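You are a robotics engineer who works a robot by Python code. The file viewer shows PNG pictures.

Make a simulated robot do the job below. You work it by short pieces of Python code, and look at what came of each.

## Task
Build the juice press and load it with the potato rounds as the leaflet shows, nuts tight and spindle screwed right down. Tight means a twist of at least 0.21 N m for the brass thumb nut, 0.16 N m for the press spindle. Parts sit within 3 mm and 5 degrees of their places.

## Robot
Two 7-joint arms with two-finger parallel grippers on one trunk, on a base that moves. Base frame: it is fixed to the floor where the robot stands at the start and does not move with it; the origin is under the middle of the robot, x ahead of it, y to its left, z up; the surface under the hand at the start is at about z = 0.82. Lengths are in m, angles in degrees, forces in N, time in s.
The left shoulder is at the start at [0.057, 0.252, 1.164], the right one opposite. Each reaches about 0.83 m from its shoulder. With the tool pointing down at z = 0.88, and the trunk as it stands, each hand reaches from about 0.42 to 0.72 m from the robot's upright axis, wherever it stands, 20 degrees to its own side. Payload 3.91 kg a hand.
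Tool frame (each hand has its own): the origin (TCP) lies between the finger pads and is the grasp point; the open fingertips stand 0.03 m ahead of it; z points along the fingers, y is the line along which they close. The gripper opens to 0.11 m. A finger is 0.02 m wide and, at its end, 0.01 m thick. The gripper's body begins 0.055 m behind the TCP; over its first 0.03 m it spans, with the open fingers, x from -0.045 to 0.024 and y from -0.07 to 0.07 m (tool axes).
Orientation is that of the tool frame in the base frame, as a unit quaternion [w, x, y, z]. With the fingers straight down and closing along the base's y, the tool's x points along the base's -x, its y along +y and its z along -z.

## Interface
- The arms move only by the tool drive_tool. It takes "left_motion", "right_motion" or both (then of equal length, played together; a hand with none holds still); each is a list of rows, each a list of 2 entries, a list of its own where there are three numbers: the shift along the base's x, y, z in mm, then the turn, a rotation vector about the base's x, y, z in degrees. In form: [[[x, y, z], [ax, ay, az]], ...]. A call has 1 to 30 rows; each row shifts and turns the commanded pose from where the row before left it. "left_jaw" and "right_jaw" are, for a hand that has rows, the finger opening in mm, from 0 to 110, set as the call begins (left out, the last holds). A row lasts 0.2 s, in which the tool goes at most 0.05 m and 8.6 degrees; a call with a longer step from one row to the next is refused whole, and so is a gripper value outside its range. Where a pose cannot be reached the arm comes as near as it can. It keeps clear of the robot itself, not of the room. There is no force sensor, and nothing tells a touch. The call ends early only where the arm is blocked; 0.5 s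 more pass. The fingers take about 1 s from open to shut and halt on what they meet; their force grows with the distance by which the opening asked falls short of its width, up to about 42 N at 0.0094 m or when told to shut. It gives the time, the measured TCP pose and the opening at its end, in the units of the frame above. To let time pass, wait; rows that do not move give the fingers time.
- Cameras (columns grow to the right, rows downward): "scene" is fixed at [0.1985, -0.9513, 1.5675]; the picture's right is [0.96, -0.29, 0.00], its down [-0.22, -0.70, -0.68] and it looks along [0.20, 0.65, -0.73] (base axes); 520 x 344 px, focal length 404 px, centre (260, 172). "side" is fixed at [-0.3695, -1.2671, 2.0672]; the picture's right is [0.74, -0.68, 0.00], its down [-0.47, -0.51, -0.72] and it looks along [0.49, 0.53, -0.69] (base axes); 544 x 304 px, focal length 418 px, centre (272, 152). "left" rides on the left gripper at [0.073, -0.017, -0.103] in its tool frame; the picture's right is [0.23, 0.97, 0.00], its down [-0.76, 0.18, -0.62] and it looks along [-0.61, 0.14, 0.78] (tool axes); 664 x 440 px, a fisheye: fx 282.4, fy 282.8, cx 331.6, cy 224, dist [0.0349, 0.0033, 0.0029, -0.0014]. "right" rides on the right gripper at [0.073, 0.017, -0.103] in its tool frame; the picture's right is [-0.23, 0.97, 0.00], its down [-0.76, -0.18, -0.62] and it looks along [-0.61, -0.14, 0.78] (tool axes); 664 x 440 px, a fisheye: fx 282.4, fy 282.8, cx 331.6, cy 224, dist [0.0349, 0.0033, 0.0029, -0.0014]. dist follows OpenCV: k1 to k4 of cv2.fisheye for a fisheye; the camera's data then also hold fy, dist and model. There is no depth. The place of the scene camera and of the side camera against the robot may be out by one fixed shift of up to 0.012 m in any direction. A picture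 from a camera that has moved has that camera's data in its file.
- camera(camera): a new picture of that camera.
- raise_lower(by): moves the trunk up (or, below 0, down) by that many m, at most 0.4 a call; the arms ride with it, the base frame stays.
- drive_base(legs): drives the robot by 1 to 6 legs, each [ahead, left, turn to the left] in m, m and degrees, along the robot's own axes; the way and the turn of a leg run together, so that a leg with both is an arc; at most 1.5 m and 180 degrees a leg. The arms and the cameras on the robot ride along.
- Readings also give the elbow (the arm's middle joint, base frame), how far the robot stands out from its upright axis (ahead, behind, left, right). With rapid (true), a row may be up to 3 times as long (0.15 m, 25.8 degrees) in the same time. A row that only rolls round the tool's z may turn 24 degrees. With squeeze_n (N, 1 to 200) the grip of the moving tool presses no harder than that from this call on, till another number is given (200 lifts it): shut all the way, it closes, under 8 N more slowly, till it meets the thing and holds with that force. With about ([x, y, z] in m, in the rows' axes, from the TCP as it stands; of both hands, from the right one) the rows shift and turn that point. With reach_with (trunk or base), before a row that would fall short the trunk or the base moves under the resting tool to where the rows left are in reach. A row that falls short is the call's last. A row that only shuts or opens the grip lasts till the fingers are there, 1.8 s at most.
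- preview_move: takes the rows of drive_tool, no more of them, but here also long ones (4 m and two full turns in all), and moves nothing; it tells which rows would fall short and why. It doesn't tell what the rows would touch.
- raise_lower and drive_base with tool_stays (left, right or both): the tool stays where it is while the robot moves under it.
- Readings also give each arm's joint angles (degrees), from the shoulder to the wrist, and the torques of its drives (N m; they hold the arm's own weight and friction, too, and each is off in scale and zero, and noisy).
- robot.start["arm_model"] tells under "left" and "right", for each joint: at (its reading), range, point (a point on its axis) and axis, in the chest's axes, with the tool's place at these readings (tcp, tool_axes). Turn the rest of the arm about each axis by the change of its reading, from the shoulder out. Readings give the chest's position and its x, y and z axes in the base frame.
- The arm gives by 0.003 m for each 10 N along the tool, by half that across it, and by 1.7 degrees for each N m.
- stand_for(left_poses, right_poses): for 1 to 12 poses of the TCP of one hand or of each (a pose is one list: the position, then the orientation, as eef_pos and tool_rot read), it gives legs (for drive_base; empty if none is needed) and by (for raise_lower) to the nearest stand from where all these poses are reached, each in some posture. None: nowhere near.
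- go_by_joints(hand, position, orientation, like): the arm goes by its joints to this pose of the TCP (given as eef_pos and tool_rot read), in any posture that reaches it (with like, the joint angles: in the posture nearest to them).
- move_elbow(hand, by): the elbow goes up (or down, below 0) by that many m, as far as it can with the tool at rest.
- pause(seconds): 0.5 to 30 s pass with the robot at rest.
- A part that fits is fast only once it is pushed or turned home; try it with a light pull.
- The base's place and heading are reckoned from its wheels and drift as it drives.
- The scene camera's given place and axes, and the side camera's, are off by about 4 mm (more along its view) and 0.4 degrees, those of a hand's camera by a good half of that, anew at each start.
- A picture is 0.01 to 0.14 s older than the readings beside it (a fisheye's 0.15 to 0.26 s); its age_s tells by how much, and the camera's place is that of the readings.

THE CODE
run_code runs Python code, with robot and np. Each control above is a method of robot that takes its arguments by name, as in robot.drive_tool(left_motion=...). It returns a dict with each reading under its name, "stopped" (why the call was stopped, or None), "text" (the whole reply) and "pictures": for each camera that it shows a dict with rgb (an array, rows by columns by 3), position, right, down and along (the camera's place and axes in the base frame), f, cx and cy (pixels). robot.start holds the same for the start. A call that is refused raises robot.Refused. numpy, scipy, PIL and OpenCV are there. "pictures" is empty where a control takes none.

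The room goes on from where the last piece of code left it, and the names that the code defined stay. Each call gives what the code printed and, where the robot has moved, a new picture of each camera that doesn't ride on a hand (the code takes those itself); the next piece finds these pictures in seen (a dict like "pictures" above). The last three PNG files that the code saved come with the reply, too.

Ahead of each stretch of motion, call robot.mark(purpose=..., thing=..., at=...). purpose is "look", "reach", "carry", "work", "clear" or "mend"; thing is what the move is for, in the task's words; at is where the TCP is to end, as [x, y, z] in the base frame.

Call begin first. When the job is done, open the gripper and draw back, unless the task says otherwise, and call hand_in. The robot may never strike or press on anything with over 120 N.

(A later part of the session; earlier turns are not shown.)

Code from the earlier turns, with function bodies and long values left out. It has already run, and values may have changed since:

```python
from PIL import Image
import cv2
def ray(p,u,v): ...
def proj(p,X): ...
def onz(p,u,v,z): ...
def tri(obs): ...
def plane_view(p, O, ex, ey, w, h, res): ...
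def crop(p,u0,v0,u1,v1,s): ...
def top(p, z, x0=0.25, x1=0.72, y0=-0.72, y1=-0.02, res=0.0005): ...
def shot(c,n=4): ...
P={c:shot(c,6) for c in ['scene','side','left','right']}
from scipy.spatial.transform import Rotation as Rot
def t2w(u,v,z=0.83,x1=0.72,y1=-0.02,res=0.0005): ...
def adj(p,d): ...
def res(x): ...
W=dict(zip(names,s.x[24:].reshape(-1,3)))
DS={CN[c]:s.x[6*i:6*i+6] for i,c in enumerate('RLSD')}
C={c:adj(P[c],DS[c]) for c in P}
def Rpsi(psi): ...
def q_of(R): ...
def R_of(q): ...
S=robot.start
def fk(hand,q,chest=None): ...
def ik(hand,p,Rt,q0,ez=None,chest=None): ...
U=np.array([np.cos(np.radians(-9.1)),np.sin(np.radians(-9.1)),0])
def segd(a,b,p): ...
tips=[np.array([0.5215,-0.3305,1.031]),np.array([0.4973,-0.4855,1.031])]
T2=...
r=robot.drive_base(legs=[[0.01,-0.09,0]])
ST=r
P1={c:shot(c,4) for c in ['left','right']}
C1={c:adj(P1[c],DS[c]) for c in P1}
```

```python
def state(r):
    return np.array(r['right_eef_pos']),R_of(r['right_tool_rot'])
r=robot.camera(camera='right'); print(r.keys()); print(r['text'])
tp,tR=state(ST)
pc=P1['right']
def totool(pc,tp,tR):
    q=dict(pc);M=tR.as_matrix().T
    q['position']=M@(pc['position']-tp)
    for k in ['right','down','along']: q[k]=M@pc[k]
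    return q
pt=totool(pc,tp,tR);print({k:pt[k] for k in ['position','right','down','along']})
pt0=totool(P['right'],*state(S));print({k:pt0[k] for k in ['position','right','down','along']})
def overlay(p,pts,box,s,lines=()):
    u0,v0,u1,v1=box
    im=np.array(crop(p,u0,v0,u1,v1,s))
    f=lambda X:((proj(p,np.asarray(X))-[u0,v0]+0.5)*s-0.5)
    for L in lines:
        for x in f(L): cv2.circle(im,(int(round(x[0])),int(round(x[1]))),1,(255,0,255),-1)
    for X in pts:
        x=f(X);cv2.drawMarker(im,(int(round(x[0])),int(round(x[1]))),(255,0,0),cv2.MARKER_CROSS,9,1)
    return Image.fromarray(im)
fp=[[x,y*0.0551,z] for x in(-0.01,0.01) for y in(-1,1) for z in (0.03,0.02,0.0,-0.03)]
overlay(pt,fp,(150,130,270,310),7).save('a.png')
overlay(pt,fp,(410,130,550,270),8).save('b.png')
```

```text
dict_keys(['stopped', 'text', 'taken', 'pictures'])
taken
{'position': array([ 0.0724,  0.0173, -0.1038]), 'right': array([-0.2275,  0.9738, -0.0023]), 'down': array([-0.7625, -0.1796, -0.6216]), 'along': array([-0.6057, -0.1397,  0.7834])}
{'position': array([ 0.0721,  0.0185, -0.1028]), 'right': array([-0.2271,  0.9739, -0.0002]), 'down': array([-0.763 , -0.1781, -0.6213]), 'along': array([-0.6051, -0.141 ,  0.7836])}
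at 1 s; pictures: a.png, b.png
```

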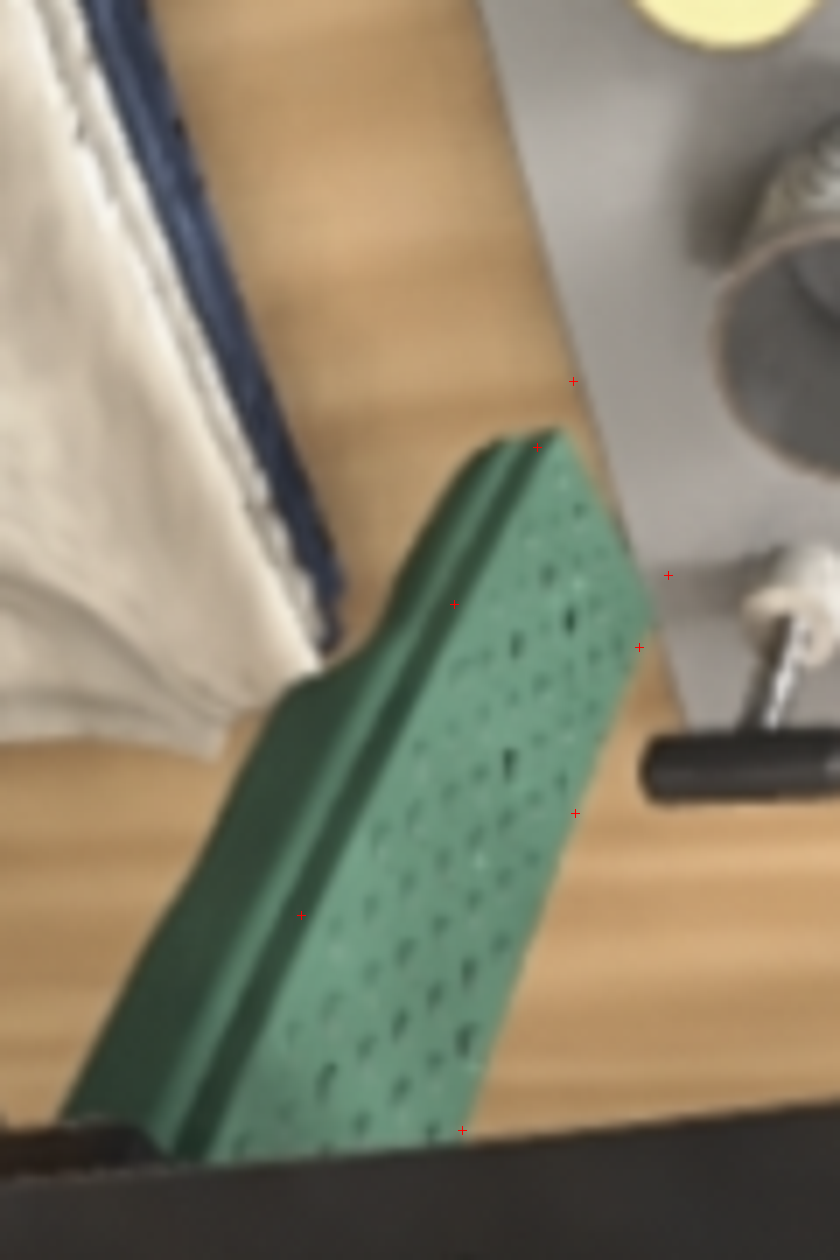

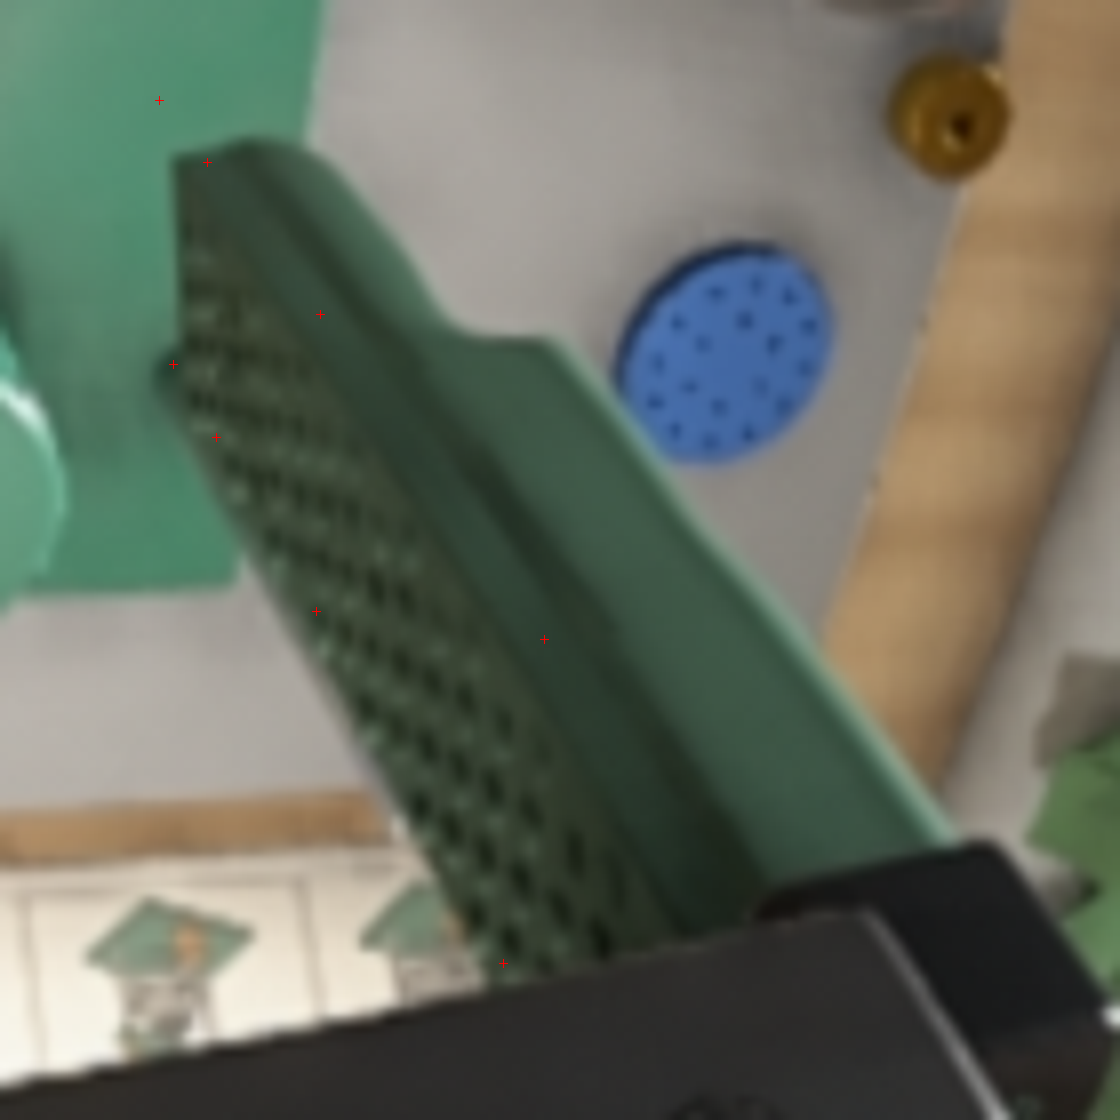

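```python
def Rcam(p): return Rot.from_matrix(np.array([p['right'],p['down'],p['along']]).T)
for c in ['left','right']:
    print(c,P1[c]['position']-P[c]['position'],np.degrees((Rcam(P1[c])*Rcam(P[c]).inv()).as_rotvec()), np.array(ST[c+'_eef_pos'])-S[c+'_eef_pos'])
print(ST['right_eef_pos'],ST['right_tool_rot'],ST['right_joint angles'],ST['right_joint torques'])
def chest_of(r): return np.array(r['chest position']),np.array(r['chest axes']).T
print(fk('right',ST['right_joint angles'],chest_of(ST))[0])
for _ in range(3):
    p=robot.camera(camera='right')['pictures']['right'];print(p['position'],p['along'])
ims=[robot.camera(camera='right')['pictures']['right']['rgb'].astype(float) for _ in range(2)]
print(np.std(ims[0]-ims[1]))
```

```text
left [ 0.0112 -0.0914 -0.0006] [0.2791 0.0828 0.0467] [ 0.0121 -0.0903 -0.0016]
right [ 0.0114 -0.0941  0.0004] [ 0.1121 -0.0461 -0.0222] [ 0.0117 -0.0929 -0.0006]
[0.3299, -0.4772, 1.1726] [0.0, 0.0, 1.0, 0.0] [31.2, 113.6, 19.3, 123.8, -55.5, 97.2, -141.4] [6.41, 10.64, 6.08, -4.02, -0.19, -0.23, -0.07]
[ 0.3304 -0.4765  1.1735]
[ 0.2575 -0.4599  1.2764] [ 0.6057 -0.1397 -0.7834]
[ 0.2575 -0.4599  1.2764] [ 0.6057 -0.1397 -0.7834]
[ 0.2575 -0.4599  1.2764] [ 0.6057 -0.1397 -0.7834]
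3.0783447405308
at 1 s; pictures: none, as the robot has not moved
```

```python
def o_top(p,u,v,z): return (p,*proj(p,t2w(u,v,z)))
for a,b,c in [((1082,105),(1067,114),(1046,110)),((1042,3),(1076,10),(960,24)),((1162,15),(1199,24),(1079,41))]:
    X,e=tri([o_top(C1['right'],*a,0.847),o_top(C1['left'],*b,0.847),o_top(C['scene'],*c,0.83)]);print(X,(X-W['cup'])@U,e)
CH=chest_of(ST)
tgt=np.array([0.5775,-0.597,1.0])
q0=np.array(ST['right_joint angles'])
for ez in [1.2,1.25]:
    q1,e,el=ik('right',tgt,Rpsi(-99),np.array([120,60,-110,70,-80,70,-70.]),ez,CH);print(q1,e,el)
    for t in np.linspace(0,1,9):
        p,R,pts=fk('right',q0+t*(q1-q0),CH);print('  ',p,R[:,2],pts[3])
```

```text
[ 0.6583 -0.5545  0.8507] 0.07552868061197218 [array([ 2. , -2.3]), array([-1.9, -0.8]), array([ 2.5, -0.7])]
[ 0.6798 -0.53    0.8786] 0.0928870174614292 [array([ 1.9, -1.9]), array([-1.7, -0.7]), array([ 2.1, -0.4])]
[ 0.6723 -0.5854  0.8795] 0.09417722130899833 [array([ 1.6, -2.2]), array([-1.6, -0.7]), array([ 2.4, -0.8])]
[ 126.9598   57.1632 -106.9423   66.2116  -81.3013   87.277   -73.2052] 2.608376075733639e-05 [ 0.2694 -0.6093  1.2   ]
   [ 0.3304 -0.4765  1.1735] [ 0.0004  0.0017 -1.    ] [ 0.0785 -0.6464  1.3077]
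   [ 0.3516 -0.5239  1.1569] [ 0.0542  0.1525 -0.9868] [ 0.0647 -0.6638  1.264 ]
   [ 0.375  -0.5599  1.1249] [ 0.0919  0.2772 -0.9564] [ 0.068  -0.6745  1.2197]
   [ 0.4038 -0.5793  1.0836] [ 0.1022  0.367  -0.9246] [ 0.0873 -0.6782  1.181 ]
   [ 0.4377 -0.5827  1.0411] [ 0.0846  0.4135 -0.9066] [ 0.1193 -0.6751  1.1534]
   [ 0.4743 -0.5761  1.0053] [ 0.0483  0.407  -0.9122] [ 0.1592 -0.6657  1.1406]
   [ 0.5109 -0.5698  0.9822] [ 0.0103  0.338  -0.9411] [ 0.2013 -0.6509  1.1446]
   [ 0.5457 -0.5742  0.9779] [-0.0102  0.2012 -0.9795] [ 0.2397 -0.6318  1.165 ]
   [ 0.5775 -0.597   1.    ] [ 0.  0. -1.] [ 0.2694 -0.6093  1.2   ]
[ 142.4828   51.4834 -136.9549   66.2178  -63.9832   76.3079  -76.6581] 6.163409567964334e-05 [ 0.2748 -0.593   1.2499]
   [ 0.3304 -0.4765  1.1735] [ 0.0004  0.0017 -1.    ] [ 0.0785 -0.6464  1.3077]
   [ 0.3497 -0.519   1.1471] [ 0.0315  0.2132 -0.9765] [ 0.0635 -0.6655  1.2584]
   [ 0.3749 -0.5438  1.1052] [ 0.0533  0.3886 -0.9199] [ 0.0701 -0.6761  1.2092]
   [ 0.4074 -0.547   1.0564] [ 0.046   0.5087 -0.8597] [ 0.0962 -0.678   1.1691]
   [ 0.4442 -0.5338  1.0102] [ 0.0096  0.5627 -0.8267] [ 0.1361 -0.6717  1.1453]
   [ 0.4808 -0.5171  0.9735] [-0.0382  0.5427 -0.8391] [ 0.182  -0.6585  1.1421]
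   [ 0.5154 -0.514   0.9526] [-0.0699  0.4421 -0.8943] [ 0.2253 -0.6399  1.1604]
   [ 0.5486 -0.5389  0.9566] [-0.0598  0.2583 -0.9643] [ 0.2583 -0.6176  1.1979]
   [ 0.5775 -0.597   1.    ] [ 0.  0. -1.] [ 0.2748 -0.593   1.2499]
at 1 s; pictures: none, as the robot has not moved
```

```python
from scipy.interpolate import PchipInterpolator
CMD=dict(p=np.array([0.3303,-0.4768,1.1733]),psi=0.0)
LOG=[]
def path(wps,vmax=0.04,amax=7.5,start=None,ease=True):
    # wps: list of (x,y,z,psi); returns rows
    s=np.r_[CMD['p'],CMD['psi']] if start is None else np.array(start,float)
    Wp=np.array([s]+[np.array(w,float) for w in wps])
    d=np.maximum(np.linalg.norm(np.diff(Wp[:,:3],axis=0),axis=1)/vmax,np.abs(np.diff(Wp[:,3]))/amax)
    t=np.r_[0,np.cumsum(np.maximum(d,1e-6))]
    f=PchipInterpolator(t,Wp,axis=0)
    tt=np.linspace(0,t[-1],400);Q=f(tt)
    ds=np.maximum(np.linalg.norm(np.diff(Q[:,:3],axis=0),axis=1)/vmax,np.abs(np.diff(Q[:,3]))/amax)
    sl=np.r_[0,np.cumsum(ds)]
    n=max(1,int(np.ceil(sl[-1]+(1.2 if ease and sl[-1]>1 else 0))))
    w=np.ones(n)
    if ease and n>=3: w[0]=0.55;w[-1]=0.3;w[-2]=0.8 if n>3 else 1
    while (w/w.sum()*sl[-1]).max()>1.1: w=np.insert(w,1,1)
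    c=np.r_[0,np.cumsum(w)]/w.sum()*sl[-1]
    Q=f(np.interp(c,sl,tt));Q[0]=Wp[0];Q[-1]=Wp[-1]
    D=np.diff(Q,axis=0)
    return [[(x[:3]*1000).tolist(),[0,0,float(x[3])]] for x in D]
def go(wps=None,jaw=None,rows=None,pre=0,post=0,vmax=0.04,amax=7.5,ease=True,quiet=False,**kw):
    global ST
    if rows is None: rows=path(wps,vmax,amax,ease=ease)
    Z=[[0,0,0],[0,0,0]]
    rows=[Z]*pre+rows+[Z]*post
    for i in range(0,len(rows),30):
        a=dict(right_motion=rows[i:i+30],**kw)
        if jaw is not None and i==0: a['right_jaw']=jaw
        r=robot.drive_tool(**a);ST=r
        for x in rows[i:i+30]:
            if 'about' not in kw: CMD['p']=CMD['p']+np.array(x[0])/1000
            CMD['psi']+=x[1][2]
        if r['stopped']: print('STOPPED',r['stopped'],r['text']);break
    rep(r,quiet)
    return r
def rep(r,quiet=False):
    p,R=state(r);e=np.degrees((R*Rpsi(CMD['psi']).inv()).as_rotvec())
    LOG.append((CMD['p'].copy(),CMD['psi'],p,e,r))
    if not quiet: print('t',r['clock'],'cmd',CMD['p'],round(CMD['psi'],1),'err mm',np.round((p-CMD['p'])*1000,1),'deg',np.round(e,1),'open',r['right_opening'],'\n  q',r['right_joint angles'],'tq',r['right_joint torques'],'elb',r['right_elbow'],'chest',r['chest position'])
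def prev(wps,left=None):
    s=np.r_[CMD['p'],CMD['psi']];rows=[]
    for w in wps:
        d=np.array(w)-s;s=np.array(w);rows.append([(d[:3]*1000).tolist(),[0,0,float(d[3])]])
    a=dict(right_motion=rows)
    if left is not None: a['left_motion']=[left]+[[[0,0,0],[0,0,0]]]*(len(rows)-1)
    print(robot.preview_move(**a)['text'])
seq=[(0.45,-0.57,1.13,-50),(0.56,-0.6,1.07,-95),(0.5775,-0.597,0.88,-99),(0.5775,-0.597,0.96,-99),(0.43,-0.56,0.98,-60),(0.419,-0.398,0.96,-30),(0.419,-0.398,0.9,-30),(0.419,-0.398,0.98,-30),(0.41,-0.108,0.96,-9),(0.41,-0.108,0.87,-9),(0.41,-0.108,1.08,-9),(0.565,-0.42,1.08,-99),(0.565,-0.42,0.945,-99),(0.565,-0.42,1.08,-99),(0.55,-0.19,1.08,-9),(0.638,-0.217,0.87,-9)]
prev(seq,left=[[0,290,15],[0,0,0]])
```

```text
right hand would fall short: row 9, 10, 11, 12, 15, 16 (row 9: joint 1, 2 at its end (1 is at the shoulder); short by 0.091 m and 7.0 degrees; another posture of the arm reaches the last pose; with reach_with the robot looks for a place from which the rows are in reach)
at 1 s; pictures: scene, side
```

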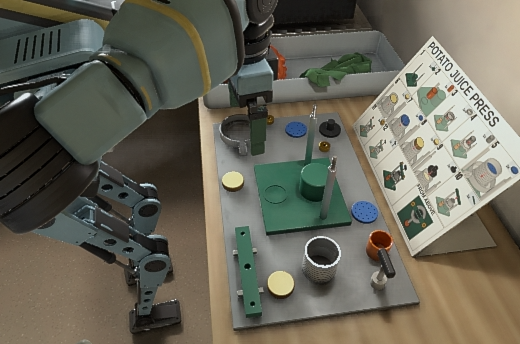

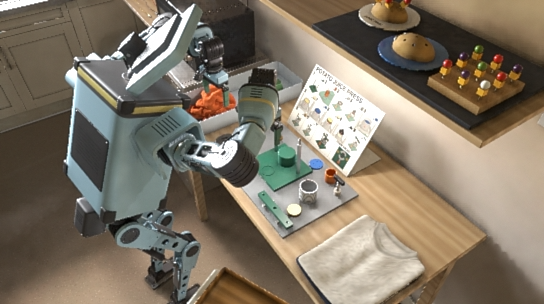

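```python
tips=[np.array([0.5235,-0.3345,1.031]),np.array([0.4993,-0.4895,1.031])]
def handpts(p,R):
    L=[[x,y,z] for x in(-0.01,0.01) for y in(-0.068,-0.055,0.055,0.068) for z in(0.03,0,-0.03)]+[[x,y,-0.055] for x in(-0.045,0,0.024) for y in(-0.07,0,0.07)]+[[0.085,0.017,-0.09]]
    return p+np.array(L)@R.T
for tgt,psi,ez in [([0.55,-0.62,1.12],-90,1.22),([0.53,-0.63,1.13],-85,1.22),([0.53,-0.63,1.13],-85,1.26)]:
    q1,e,el=ik('right',np.array(tgt),Rpsi(psi),np.array([120,60,-110,70,-80,70,-70.]),ez,CH);print(np.round(q1),e,el)
    for t in np.linspace(0,1,9):
        p,R,pts=fk('right',q0+t*(q1-q0),CH);hp=handpts(p,R);print('  ',p,R[:,2],pts[3],round(hp[:,2].min(),3),round(np.linalg.norm(hp-tips[1],axis=1).min(),3))
```

```text
[131.  59. -90.  64. -89. 107. -85.] 8.490954582106231e-05 [ 0.2549 -0.6163  1.2201]
   [ 0.3304 -0.4765  1.1735] [ 0.0004  0.0017 -1.    ] [ 0.0785 -0.6464  1.3077] 1.143 0.199
   [ 0.348  -0.5289  1.1702] [ 0.0686  0.1127 -0.9913] [ 0.0629 -0.663   1.2664] 1.131 0.17
   [ 0.3665 -0.5715  1.1523] [ 0.1131  0.2089 -0.9714] [ 0.0645 -0.6736  1.2244] 1.107 0.14
   [ 0.3907 -0.5993  1.1256] [ 0.128   0.2831 -0.9505] [ 0.0823 -0.678   1.1881] 1.076 0.117
   [ 0.4216 -0.6119  1.0984] [ 0.1147  0.3257 -0.9385] [ 0.1129 -0.6762  1.1629] 1.049 0.095
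   [ 0.457  -0.6132  1.0787] [ 0.0813  0.3252 -0.9422] [ 0.1515 -0.6685  1.1528] 1.033 0.087
   [ 0.4931 -0.61    1.0727] [ 0.042   0.2721 -0.9614] [ 0.1919 -0.6554  1.1595] 1.033 0.1
   [ 0.5256 -0.6103  1.0851] [ 0.0118  0.1621 -0.9867] [ 0.2282 -0.6377  1.1827] 1.051 0.121
   [ 0.55 -0.62  1.12] [ 0.  0. -1.] [ 0.2549 -0.6163  1.2201] 1.09 0.134
[133.  63. -90.  68. -89. 109. -90.] 8.308248883509893e-05 [ 0.2381 -0.6271  1.2201]
   [ 0.3304 -0.4765  1.1735] [ 0.0004  0.0017 -1.    ] [ 0.0785 -0.6464  1.3077] 1.143 0.199
   [ 0.3458 -0.5282  1.1715] [ 0.0666  0.101  -0.9927] [ 0.0618 -0.6623  1.2685] 1.134 0.173
   [ 0.3619 -0.5707  1.1559] [ 0.1098  0.1886 -0.9759] [ 0.0616 -0.6728  1.2284] 1.112 0.146
   [ 0.3832 -0.5994  1.1321] [ 0.1255  0.2574 -0.9581] [ 0.0769 -0.6778  1.1934] 1.084 0.125
   [ 0.4112 -0.6141  1.1077] [ 0.1147  0.2976 -0.9478] [ 0.1048 -0.6772  1.1687] 1.059 0.105
   [ 0.4439 -0.6181  1.0901] [ 0.0846  0.2983 -0.9507] [ 0.1405 -0.6712  1.1582] 1.044 0.093
   [ 0.4775 -0.6176  1.0852] [ 0.0475  0.2502 -0.967 ] [ 0.1784 -0.6605  1.1637] 1.045 0.102
   [ 0.5077 -0.6197  1.0973] [ 0.0166  0.1493 -0.9887] [ 0.2127 -0.6455  1.185 ] 1.063 0.126
   [ 0.53 -0.63  1.13] [ 0.  0. -1.] [ 0.2381 -0.6271  1.2201] 1.1 0.154
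[ 150.   61. -118.   68.  -76.  100.  -91.] 3.6113300097443706e-05 [ 0.2274 -0.6225  1.2599]
   [ 0.3304 -0.4765  1.1735] [ 0.0004  0.0017 -1.    ] [ 0.0785 -0.6464  1.3077] 1.143 0.199
   [ 0.3439 -0.5263  1.1644] [ 0.0512  0.1431 -0.9884] [ 0.0591 -0.6632  1.2654] 1.124 0.171
   [ 0.3612 -0.5626  1.1409] [ 0.0843  0.2687 -0.9596] [ 0.0599 -0.6739  1.2222] 1.093 0.137
   [ 0.3865 -0.5817  1.1108] [ 0.089   0.3629 -0.9276] [ 0.0792 -0.6783  1.1865] 1.059 0.102
   [ 0.4191 -0.5858  1.0833] [ 0.0665  0.4112 -0.9091] [ 0.1118 -0.6763  1.1651] 1.032 0.07
   [ 0.4547 -0.5826  1.0662] [ 0.0294  0.4018 -0.9153] [ 0.1507 -0.6688  1.1622] 1.019 0.049
   [ 0.4886 -0.5829  1.0649] [-0.0029  0.3276 -0.9449] [ 0.1878 -0.6566  1.1789] 1.024 0.065
   [ 0.5158 -0.5967  1.0844] [-0.0138  0.1896 -0.9818] [ 0.2154 -0.6409  1.213 ] 1.05 0.105
   [ 0.53 -0.63  1.13] [ 0.  0. -1.] [ 0.2274 -0.6225  1.2599] 1.1 0.154
at 1 s; pictures: none, as the robot has not moved
```

```python
robot.mark(purpose="reach",thing="cup",at=[0.5775,-0.597,0.885])
r=robot.go_by_joints(hand='right',position=[0.55,-0.62,1.12],orientation=q_of(Rpsi(-90)),like=[131,59,-90,64,-89,107,-85])
ST=r;CMD['p']=np.array([0.55,-0.62,1.12]);CMD['psi']=-90.0
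print(r['stopped']);rep(r)
VIEWS={}
def view(name,n=4):
    p=shot('right',n);p['cmd']=(CMD['p'].copy(),CMD['psi']);p['meas']=state(ST);VIEWS[name]=p;return p
p=view('v1');Image.fromarray(p['rgb']).resize((1328,880),Image.BICUBIC).save('a.png')
seq=[(0.5775,-0.597,0.88,-99),(0.5775,-0.597,0.96,-99),(0.43,-0.56,0.98,-60),(0.419,-0.398,0.96,-30),(0.419,-0.398,0.9,-30),(0.419,-0.398,0.98,-30),(0.41,-0.108,0.96,-9),(0.41,-0.108,0.87,-9),(0.41,-0.108,1.08,-9),(0.565,-0.42,1.08,-99),(0.565,-0.42,0.945,-99),(0.565,-0.42,1.08,-99),(0.55,-0.19,1.08,-9),(0.638,-0.217,0.87,-9)]
prev(seq,left=[[0,290,15],[0,0,0]])
```

```text
None
t 5.6 cmd [ 0.55 -0.62  1.12] -90.0 err mm [ 0.4 -0.3 -0.8] deg [-0.   0.3  0.2] open 0.1103 
  q [128.5, 59.0, -86.5, 63.1, -90.5, 107.9, -85.8] tq [15.67, -3.49, 6.45, 0.54, -0.33, -0.16, -0.07] elb [0.2556, -0.612, 1.2171] chest [0.0487, -0.0898, 1.1722]
every row is in reach
at 6 s; pictures: scene, side, a.png
```

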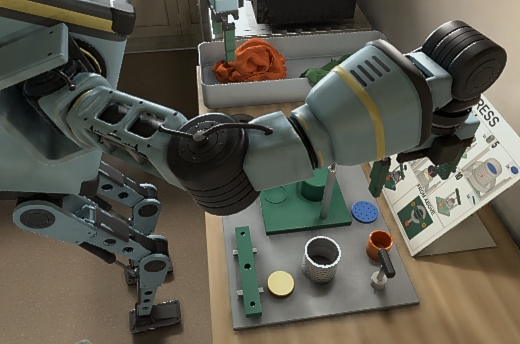

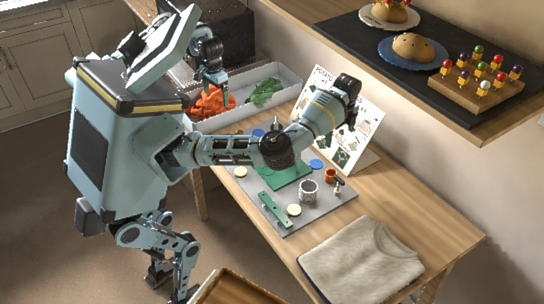

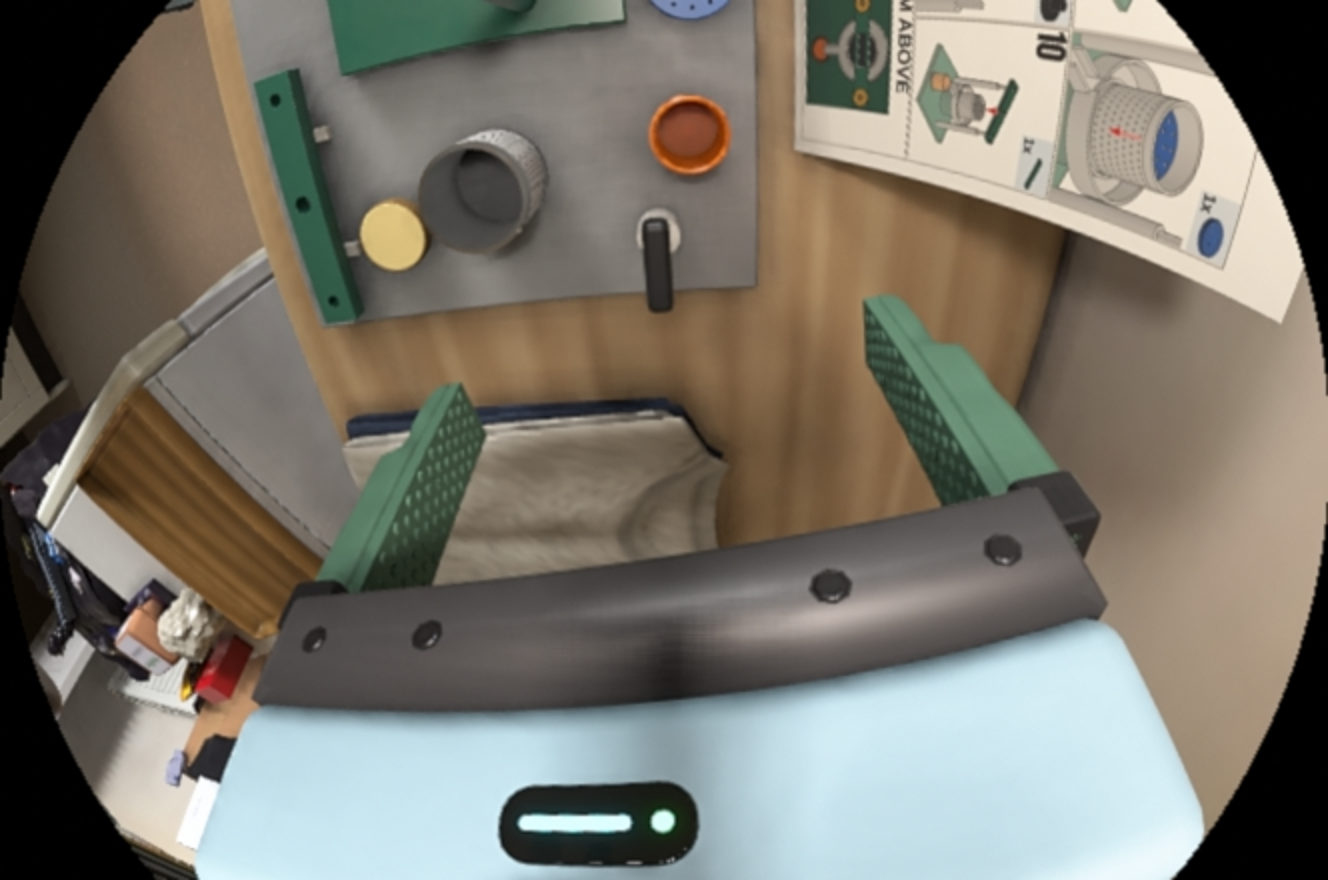

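```python
pp,R,pts=fk('right',ST['right_joint angles'],chest_of(ST));w=pts[5];ax=(pts[4]-w)/np.linalg.norm(pts[4]-w)
sc=adj(shot('scene',2),DS['scene']);sd=adj(shot('side',2),DS['side'])
def sil(cam,box,s):
    L=[]
    for d in np.arange(-0.04,0.32,0.02):
        c=w+ax*d;n=np.cross(ax,c-cam['position']);n/=np.linalg.norm(n)
        L+= [c+n*k for k in(-0.08,-0.06,-0.04,0,0.04,0.06,0.08)]
    return overlay(cam,L,box,s)
sil(sc,(200,0,520,230),4).save('a.png');sil(sd,(230,50,390,190),7).save('b.png')
def topc(p,c,z,hw=0.06,res=0.0002,marks=(),circles=()):
    O=np.array([c[0]+hw,c[1]+hw,z])
    im=plane_view(p,O,np.array([0,-1.,0]),np.array([-1.,0,0]),2*hw,2*hw,res).copy()
    n=im.shape[0]
    for k in np.arange(-hw,hw+1e-9,0.01):
        i=int(round((hw+k)/res)); im[:6,min(i,n-1)]=255; im[min(i,n-1),:6]=255
    for (x,y,r) in circles:
        for a in np.arange(0,360,6):
            cv2.circle(im,(int(round((O[1]-y-r*np.sin(np.radians(a)))/res)),int(round((O[0]-x-r*np.cos(np.radians(a)))/res))),1,(255,0,255),-1)
    cv2.drawMarker(im,(int(round(hw/res)),)*2,(255,0,0),cv2.MARKER_CROSS,15,1)
    return im
def cat(ims,f='c.png'): Image.fromarray(np.concatenate(ims,1)).save(f)
cat([topc(q,(0.5775,-0.597),0.8777,0.05,circles=[(0.5775,-0.597,0.0245)]) for q in(VIEWS['v1'],C1['right'],sc)])
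```

```text
at 6 s; pictures: a.png, b.png, c.png
```

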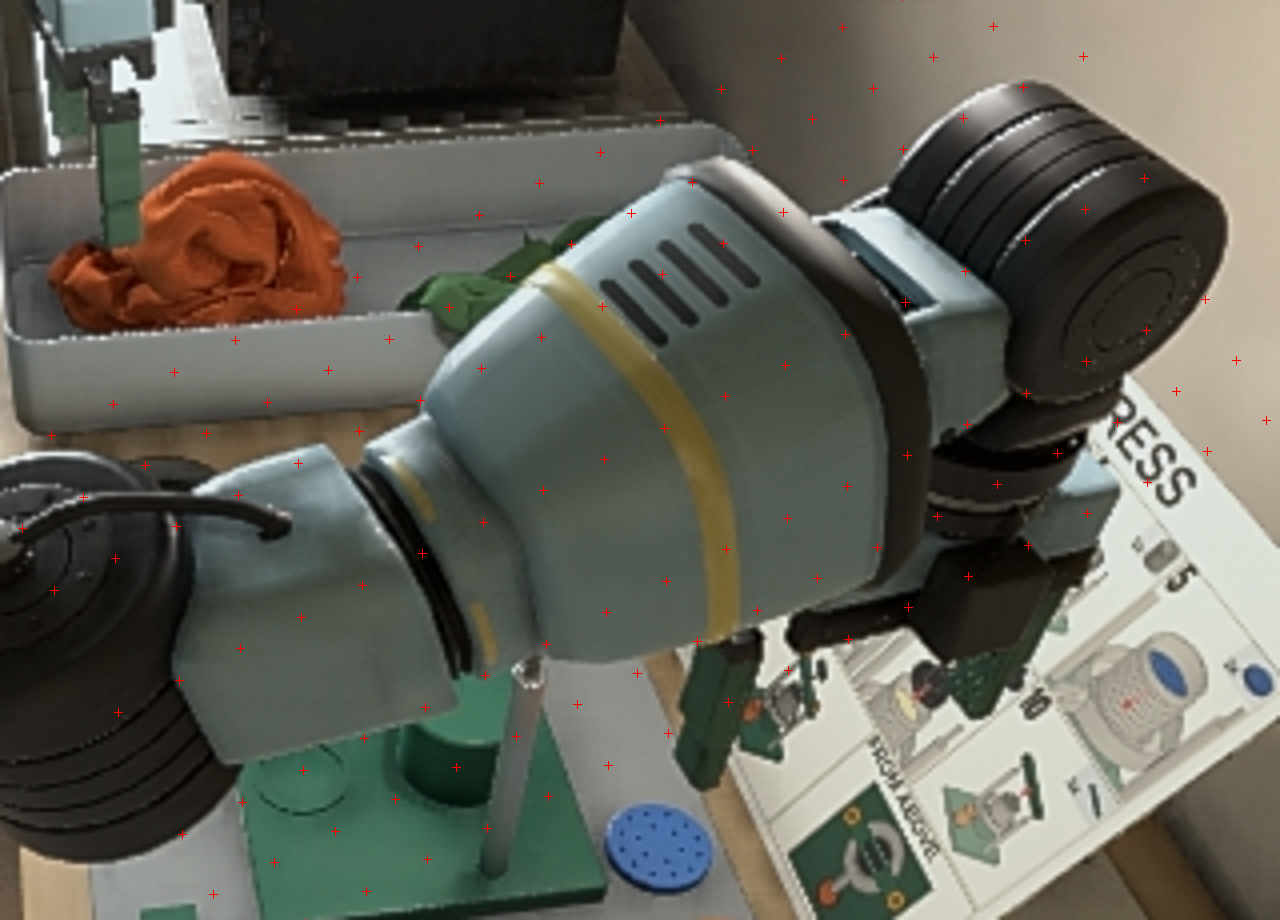

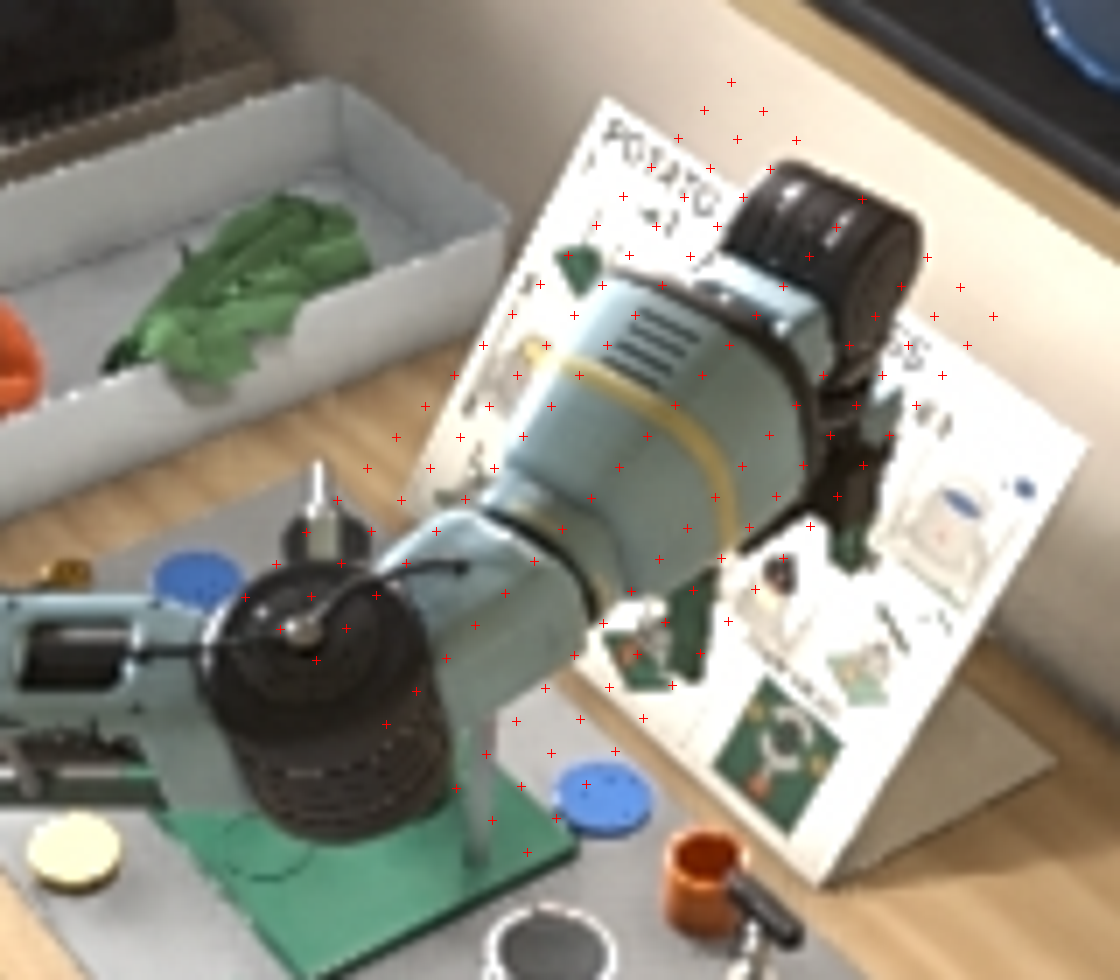

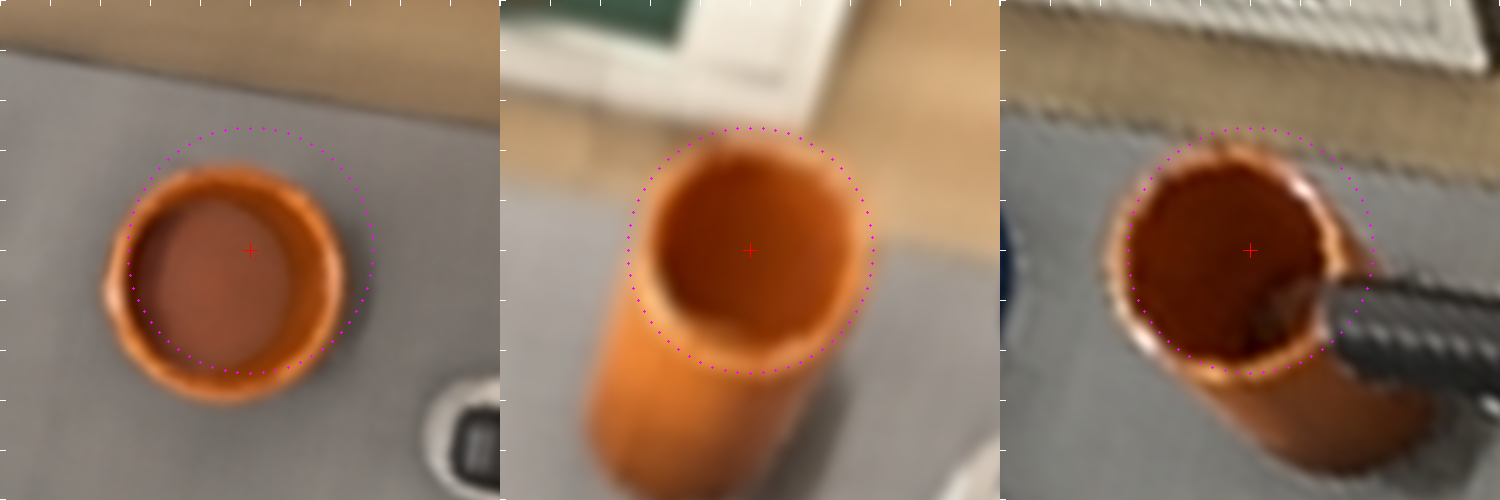

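```python
from scipy import ndimage as ndi
from scipy.optimize import minimize
def fitc(p,c,z,r,search=0.008,dr=0.0015,arc=None,sign=None,res=0.0002,show=None,sig=None,dirv=None):
    hw=r+search+dr+0.004
    O=np.array([c[0]+hw,c[1]+hw,z])
    im=plane_view(p,O,np.array([0,-1.,0]),np.array([-1.,0,0]),2*hw,2*hw,res)
    pix=np.linalg.norm(p['position']-[c[0],c[1],z])/p['f']
    f=np.sqrt(im.astype(float)+4)
    sg=(sig or 0.35*pix)/res
    gx=ndi.gaussian_filter(f,(sg,sg,0),order=(0,1,0));gy=ndi.gaussian_filter(f,(sg,sg,0),order=(1,0,0))
    a=np.radians(np.arange(0,360,3.) if arc is None else np.concatenate([np.arange(s,e,3.) for s,e in arc]))
    nx,ny=-np.sin(a),-np.cos(a)
    def rad(x,y,rr):
        u=(O[1]-y)/res+nx*rr/res;v=(O[0]-x)/res+ny*rr/res
        return np.stack([ndi.map_coordinates(gx[...,k],[v,u],order=1)*nx+ndi.map_coordinates(gy[...,k],[v,u],order=1)*ny for k in range(3)],1)
    def sc_(x,y,rr):
        g=rad(x,y,rr)
        m=np.linalg.norm(g,axis=1) if dirv is None else np.maximum(g@np.array(dirv,float),0)
        return np.mean(np.sqrt(m+1e-6))
    st=max(0.0005,pix*0.6)
    best=max(((sc_(c[0]+dx,c[1]+dy,r+d),c[0]+dx,c[1]+dy,r+d) for dx in np.arange(-search,search+1e-9,st) for dy in np.arange(-search,search+1e-9,st) for d in ([0] if dr==0 else [-dr/2,0,dr/2])))
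    x0=np.array(best[1:])*1000
    o=minimize(lambda x:-sc_(x[0]/1000,x[1]/1000,np.clip(x[2]/1000,r-dr,r+dr)),x0,method='Nelder-Mead',options=dict(initial_simplex=np.r_[[x0],x0+np.eye(3)*0.3],xatol=0.01,fatol=1e-6))
    x,y,rr=o.x/1000;rr=np.clip(rr,r-dr,r+dr)
    if show is not None:
        im=im.copy();k=300/im.shape[0];im=cv2.resize(im,(300,300),interpolation=cv2.INTER_CUBIC)
        for t in a[::3]: cv2.circle(im,(int(round(((O[1]-y-rr*np.sin(t))/res+.5)*k-.5)),int(round(((O[0]-x-rr*np.cos(t))/res+.5)*k-.5))),1,(255,0,255),-1)
        show.append(im)
    return np.array([x,y,z]),rr
def sheet(ims,f='a.png',n=5):
    ims=list(ims)
    while len(ims)%n: ims.append(np.zeros_like(ims[0]))
    Image.fromarray(np.concatenate([np.concatenate(ims[i:i+n],1) for i in range(0,len(ims),n)],0)).save(f)
RAD=dict(potA=0.027,potB=0.027,h1=0.0045,h2=0.006,h3=0.0045,ped=0.035,discA=0.029,discB=0.029,cup=0.024,basket=0.035,nutA=0.0145,nutB=0.0145,ring=0.0265)
VIEWS['r0']=P['right'];VIEWS['r1']=P1['right'];VIEWS['l0']=P['left'];VIEWS['l1']=P1['left'];VIEWS['sc']=P['scene']
OBS={}
todo=dict(r0=['potA','potB','h1','h2','h3','ped','cup','ring','discB'],r1=['potA','potB','h1','h2','h3','ped','cup','ring','discA','basket'],v1=['potB','h1','h2','h3','cup','basket'],
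 l0=['potA','h1','ped','ring','nutA'],l1=['potA','potB','h1','ped','ring','discA','discB','nutA','nutB','basket'],sc=['potA','potB','h1','h2','h3','cup','ring','discA','discB','basket'])
ims=[]
for vn,L in todo.items():
    p=VIEWS[vn]
    for n in L:
        c=W[n][:2]+({'r1':[0.002,-0.005],'l1':[0.001,-0.002],'v1':[-0.004,0.001],'sc':[-0.007,0.003]}.get(vn,[0,0]))
        X,rr=fitc(p,c,W[n][2],RAD[n],search=0.004,dr=0.001,show=ims)
        OBS[vn,n]=proj(p,X);cv2.putText(ims[-1],vn+n+' %.1f'%(rr*1000),(3,18),0,0.6,(255,255,255),2)
sheet(ims[:25],'a.png');sheet(ims[25:],'b.png')
```

```text
at 6 s; pictures: a.png, b.png
```

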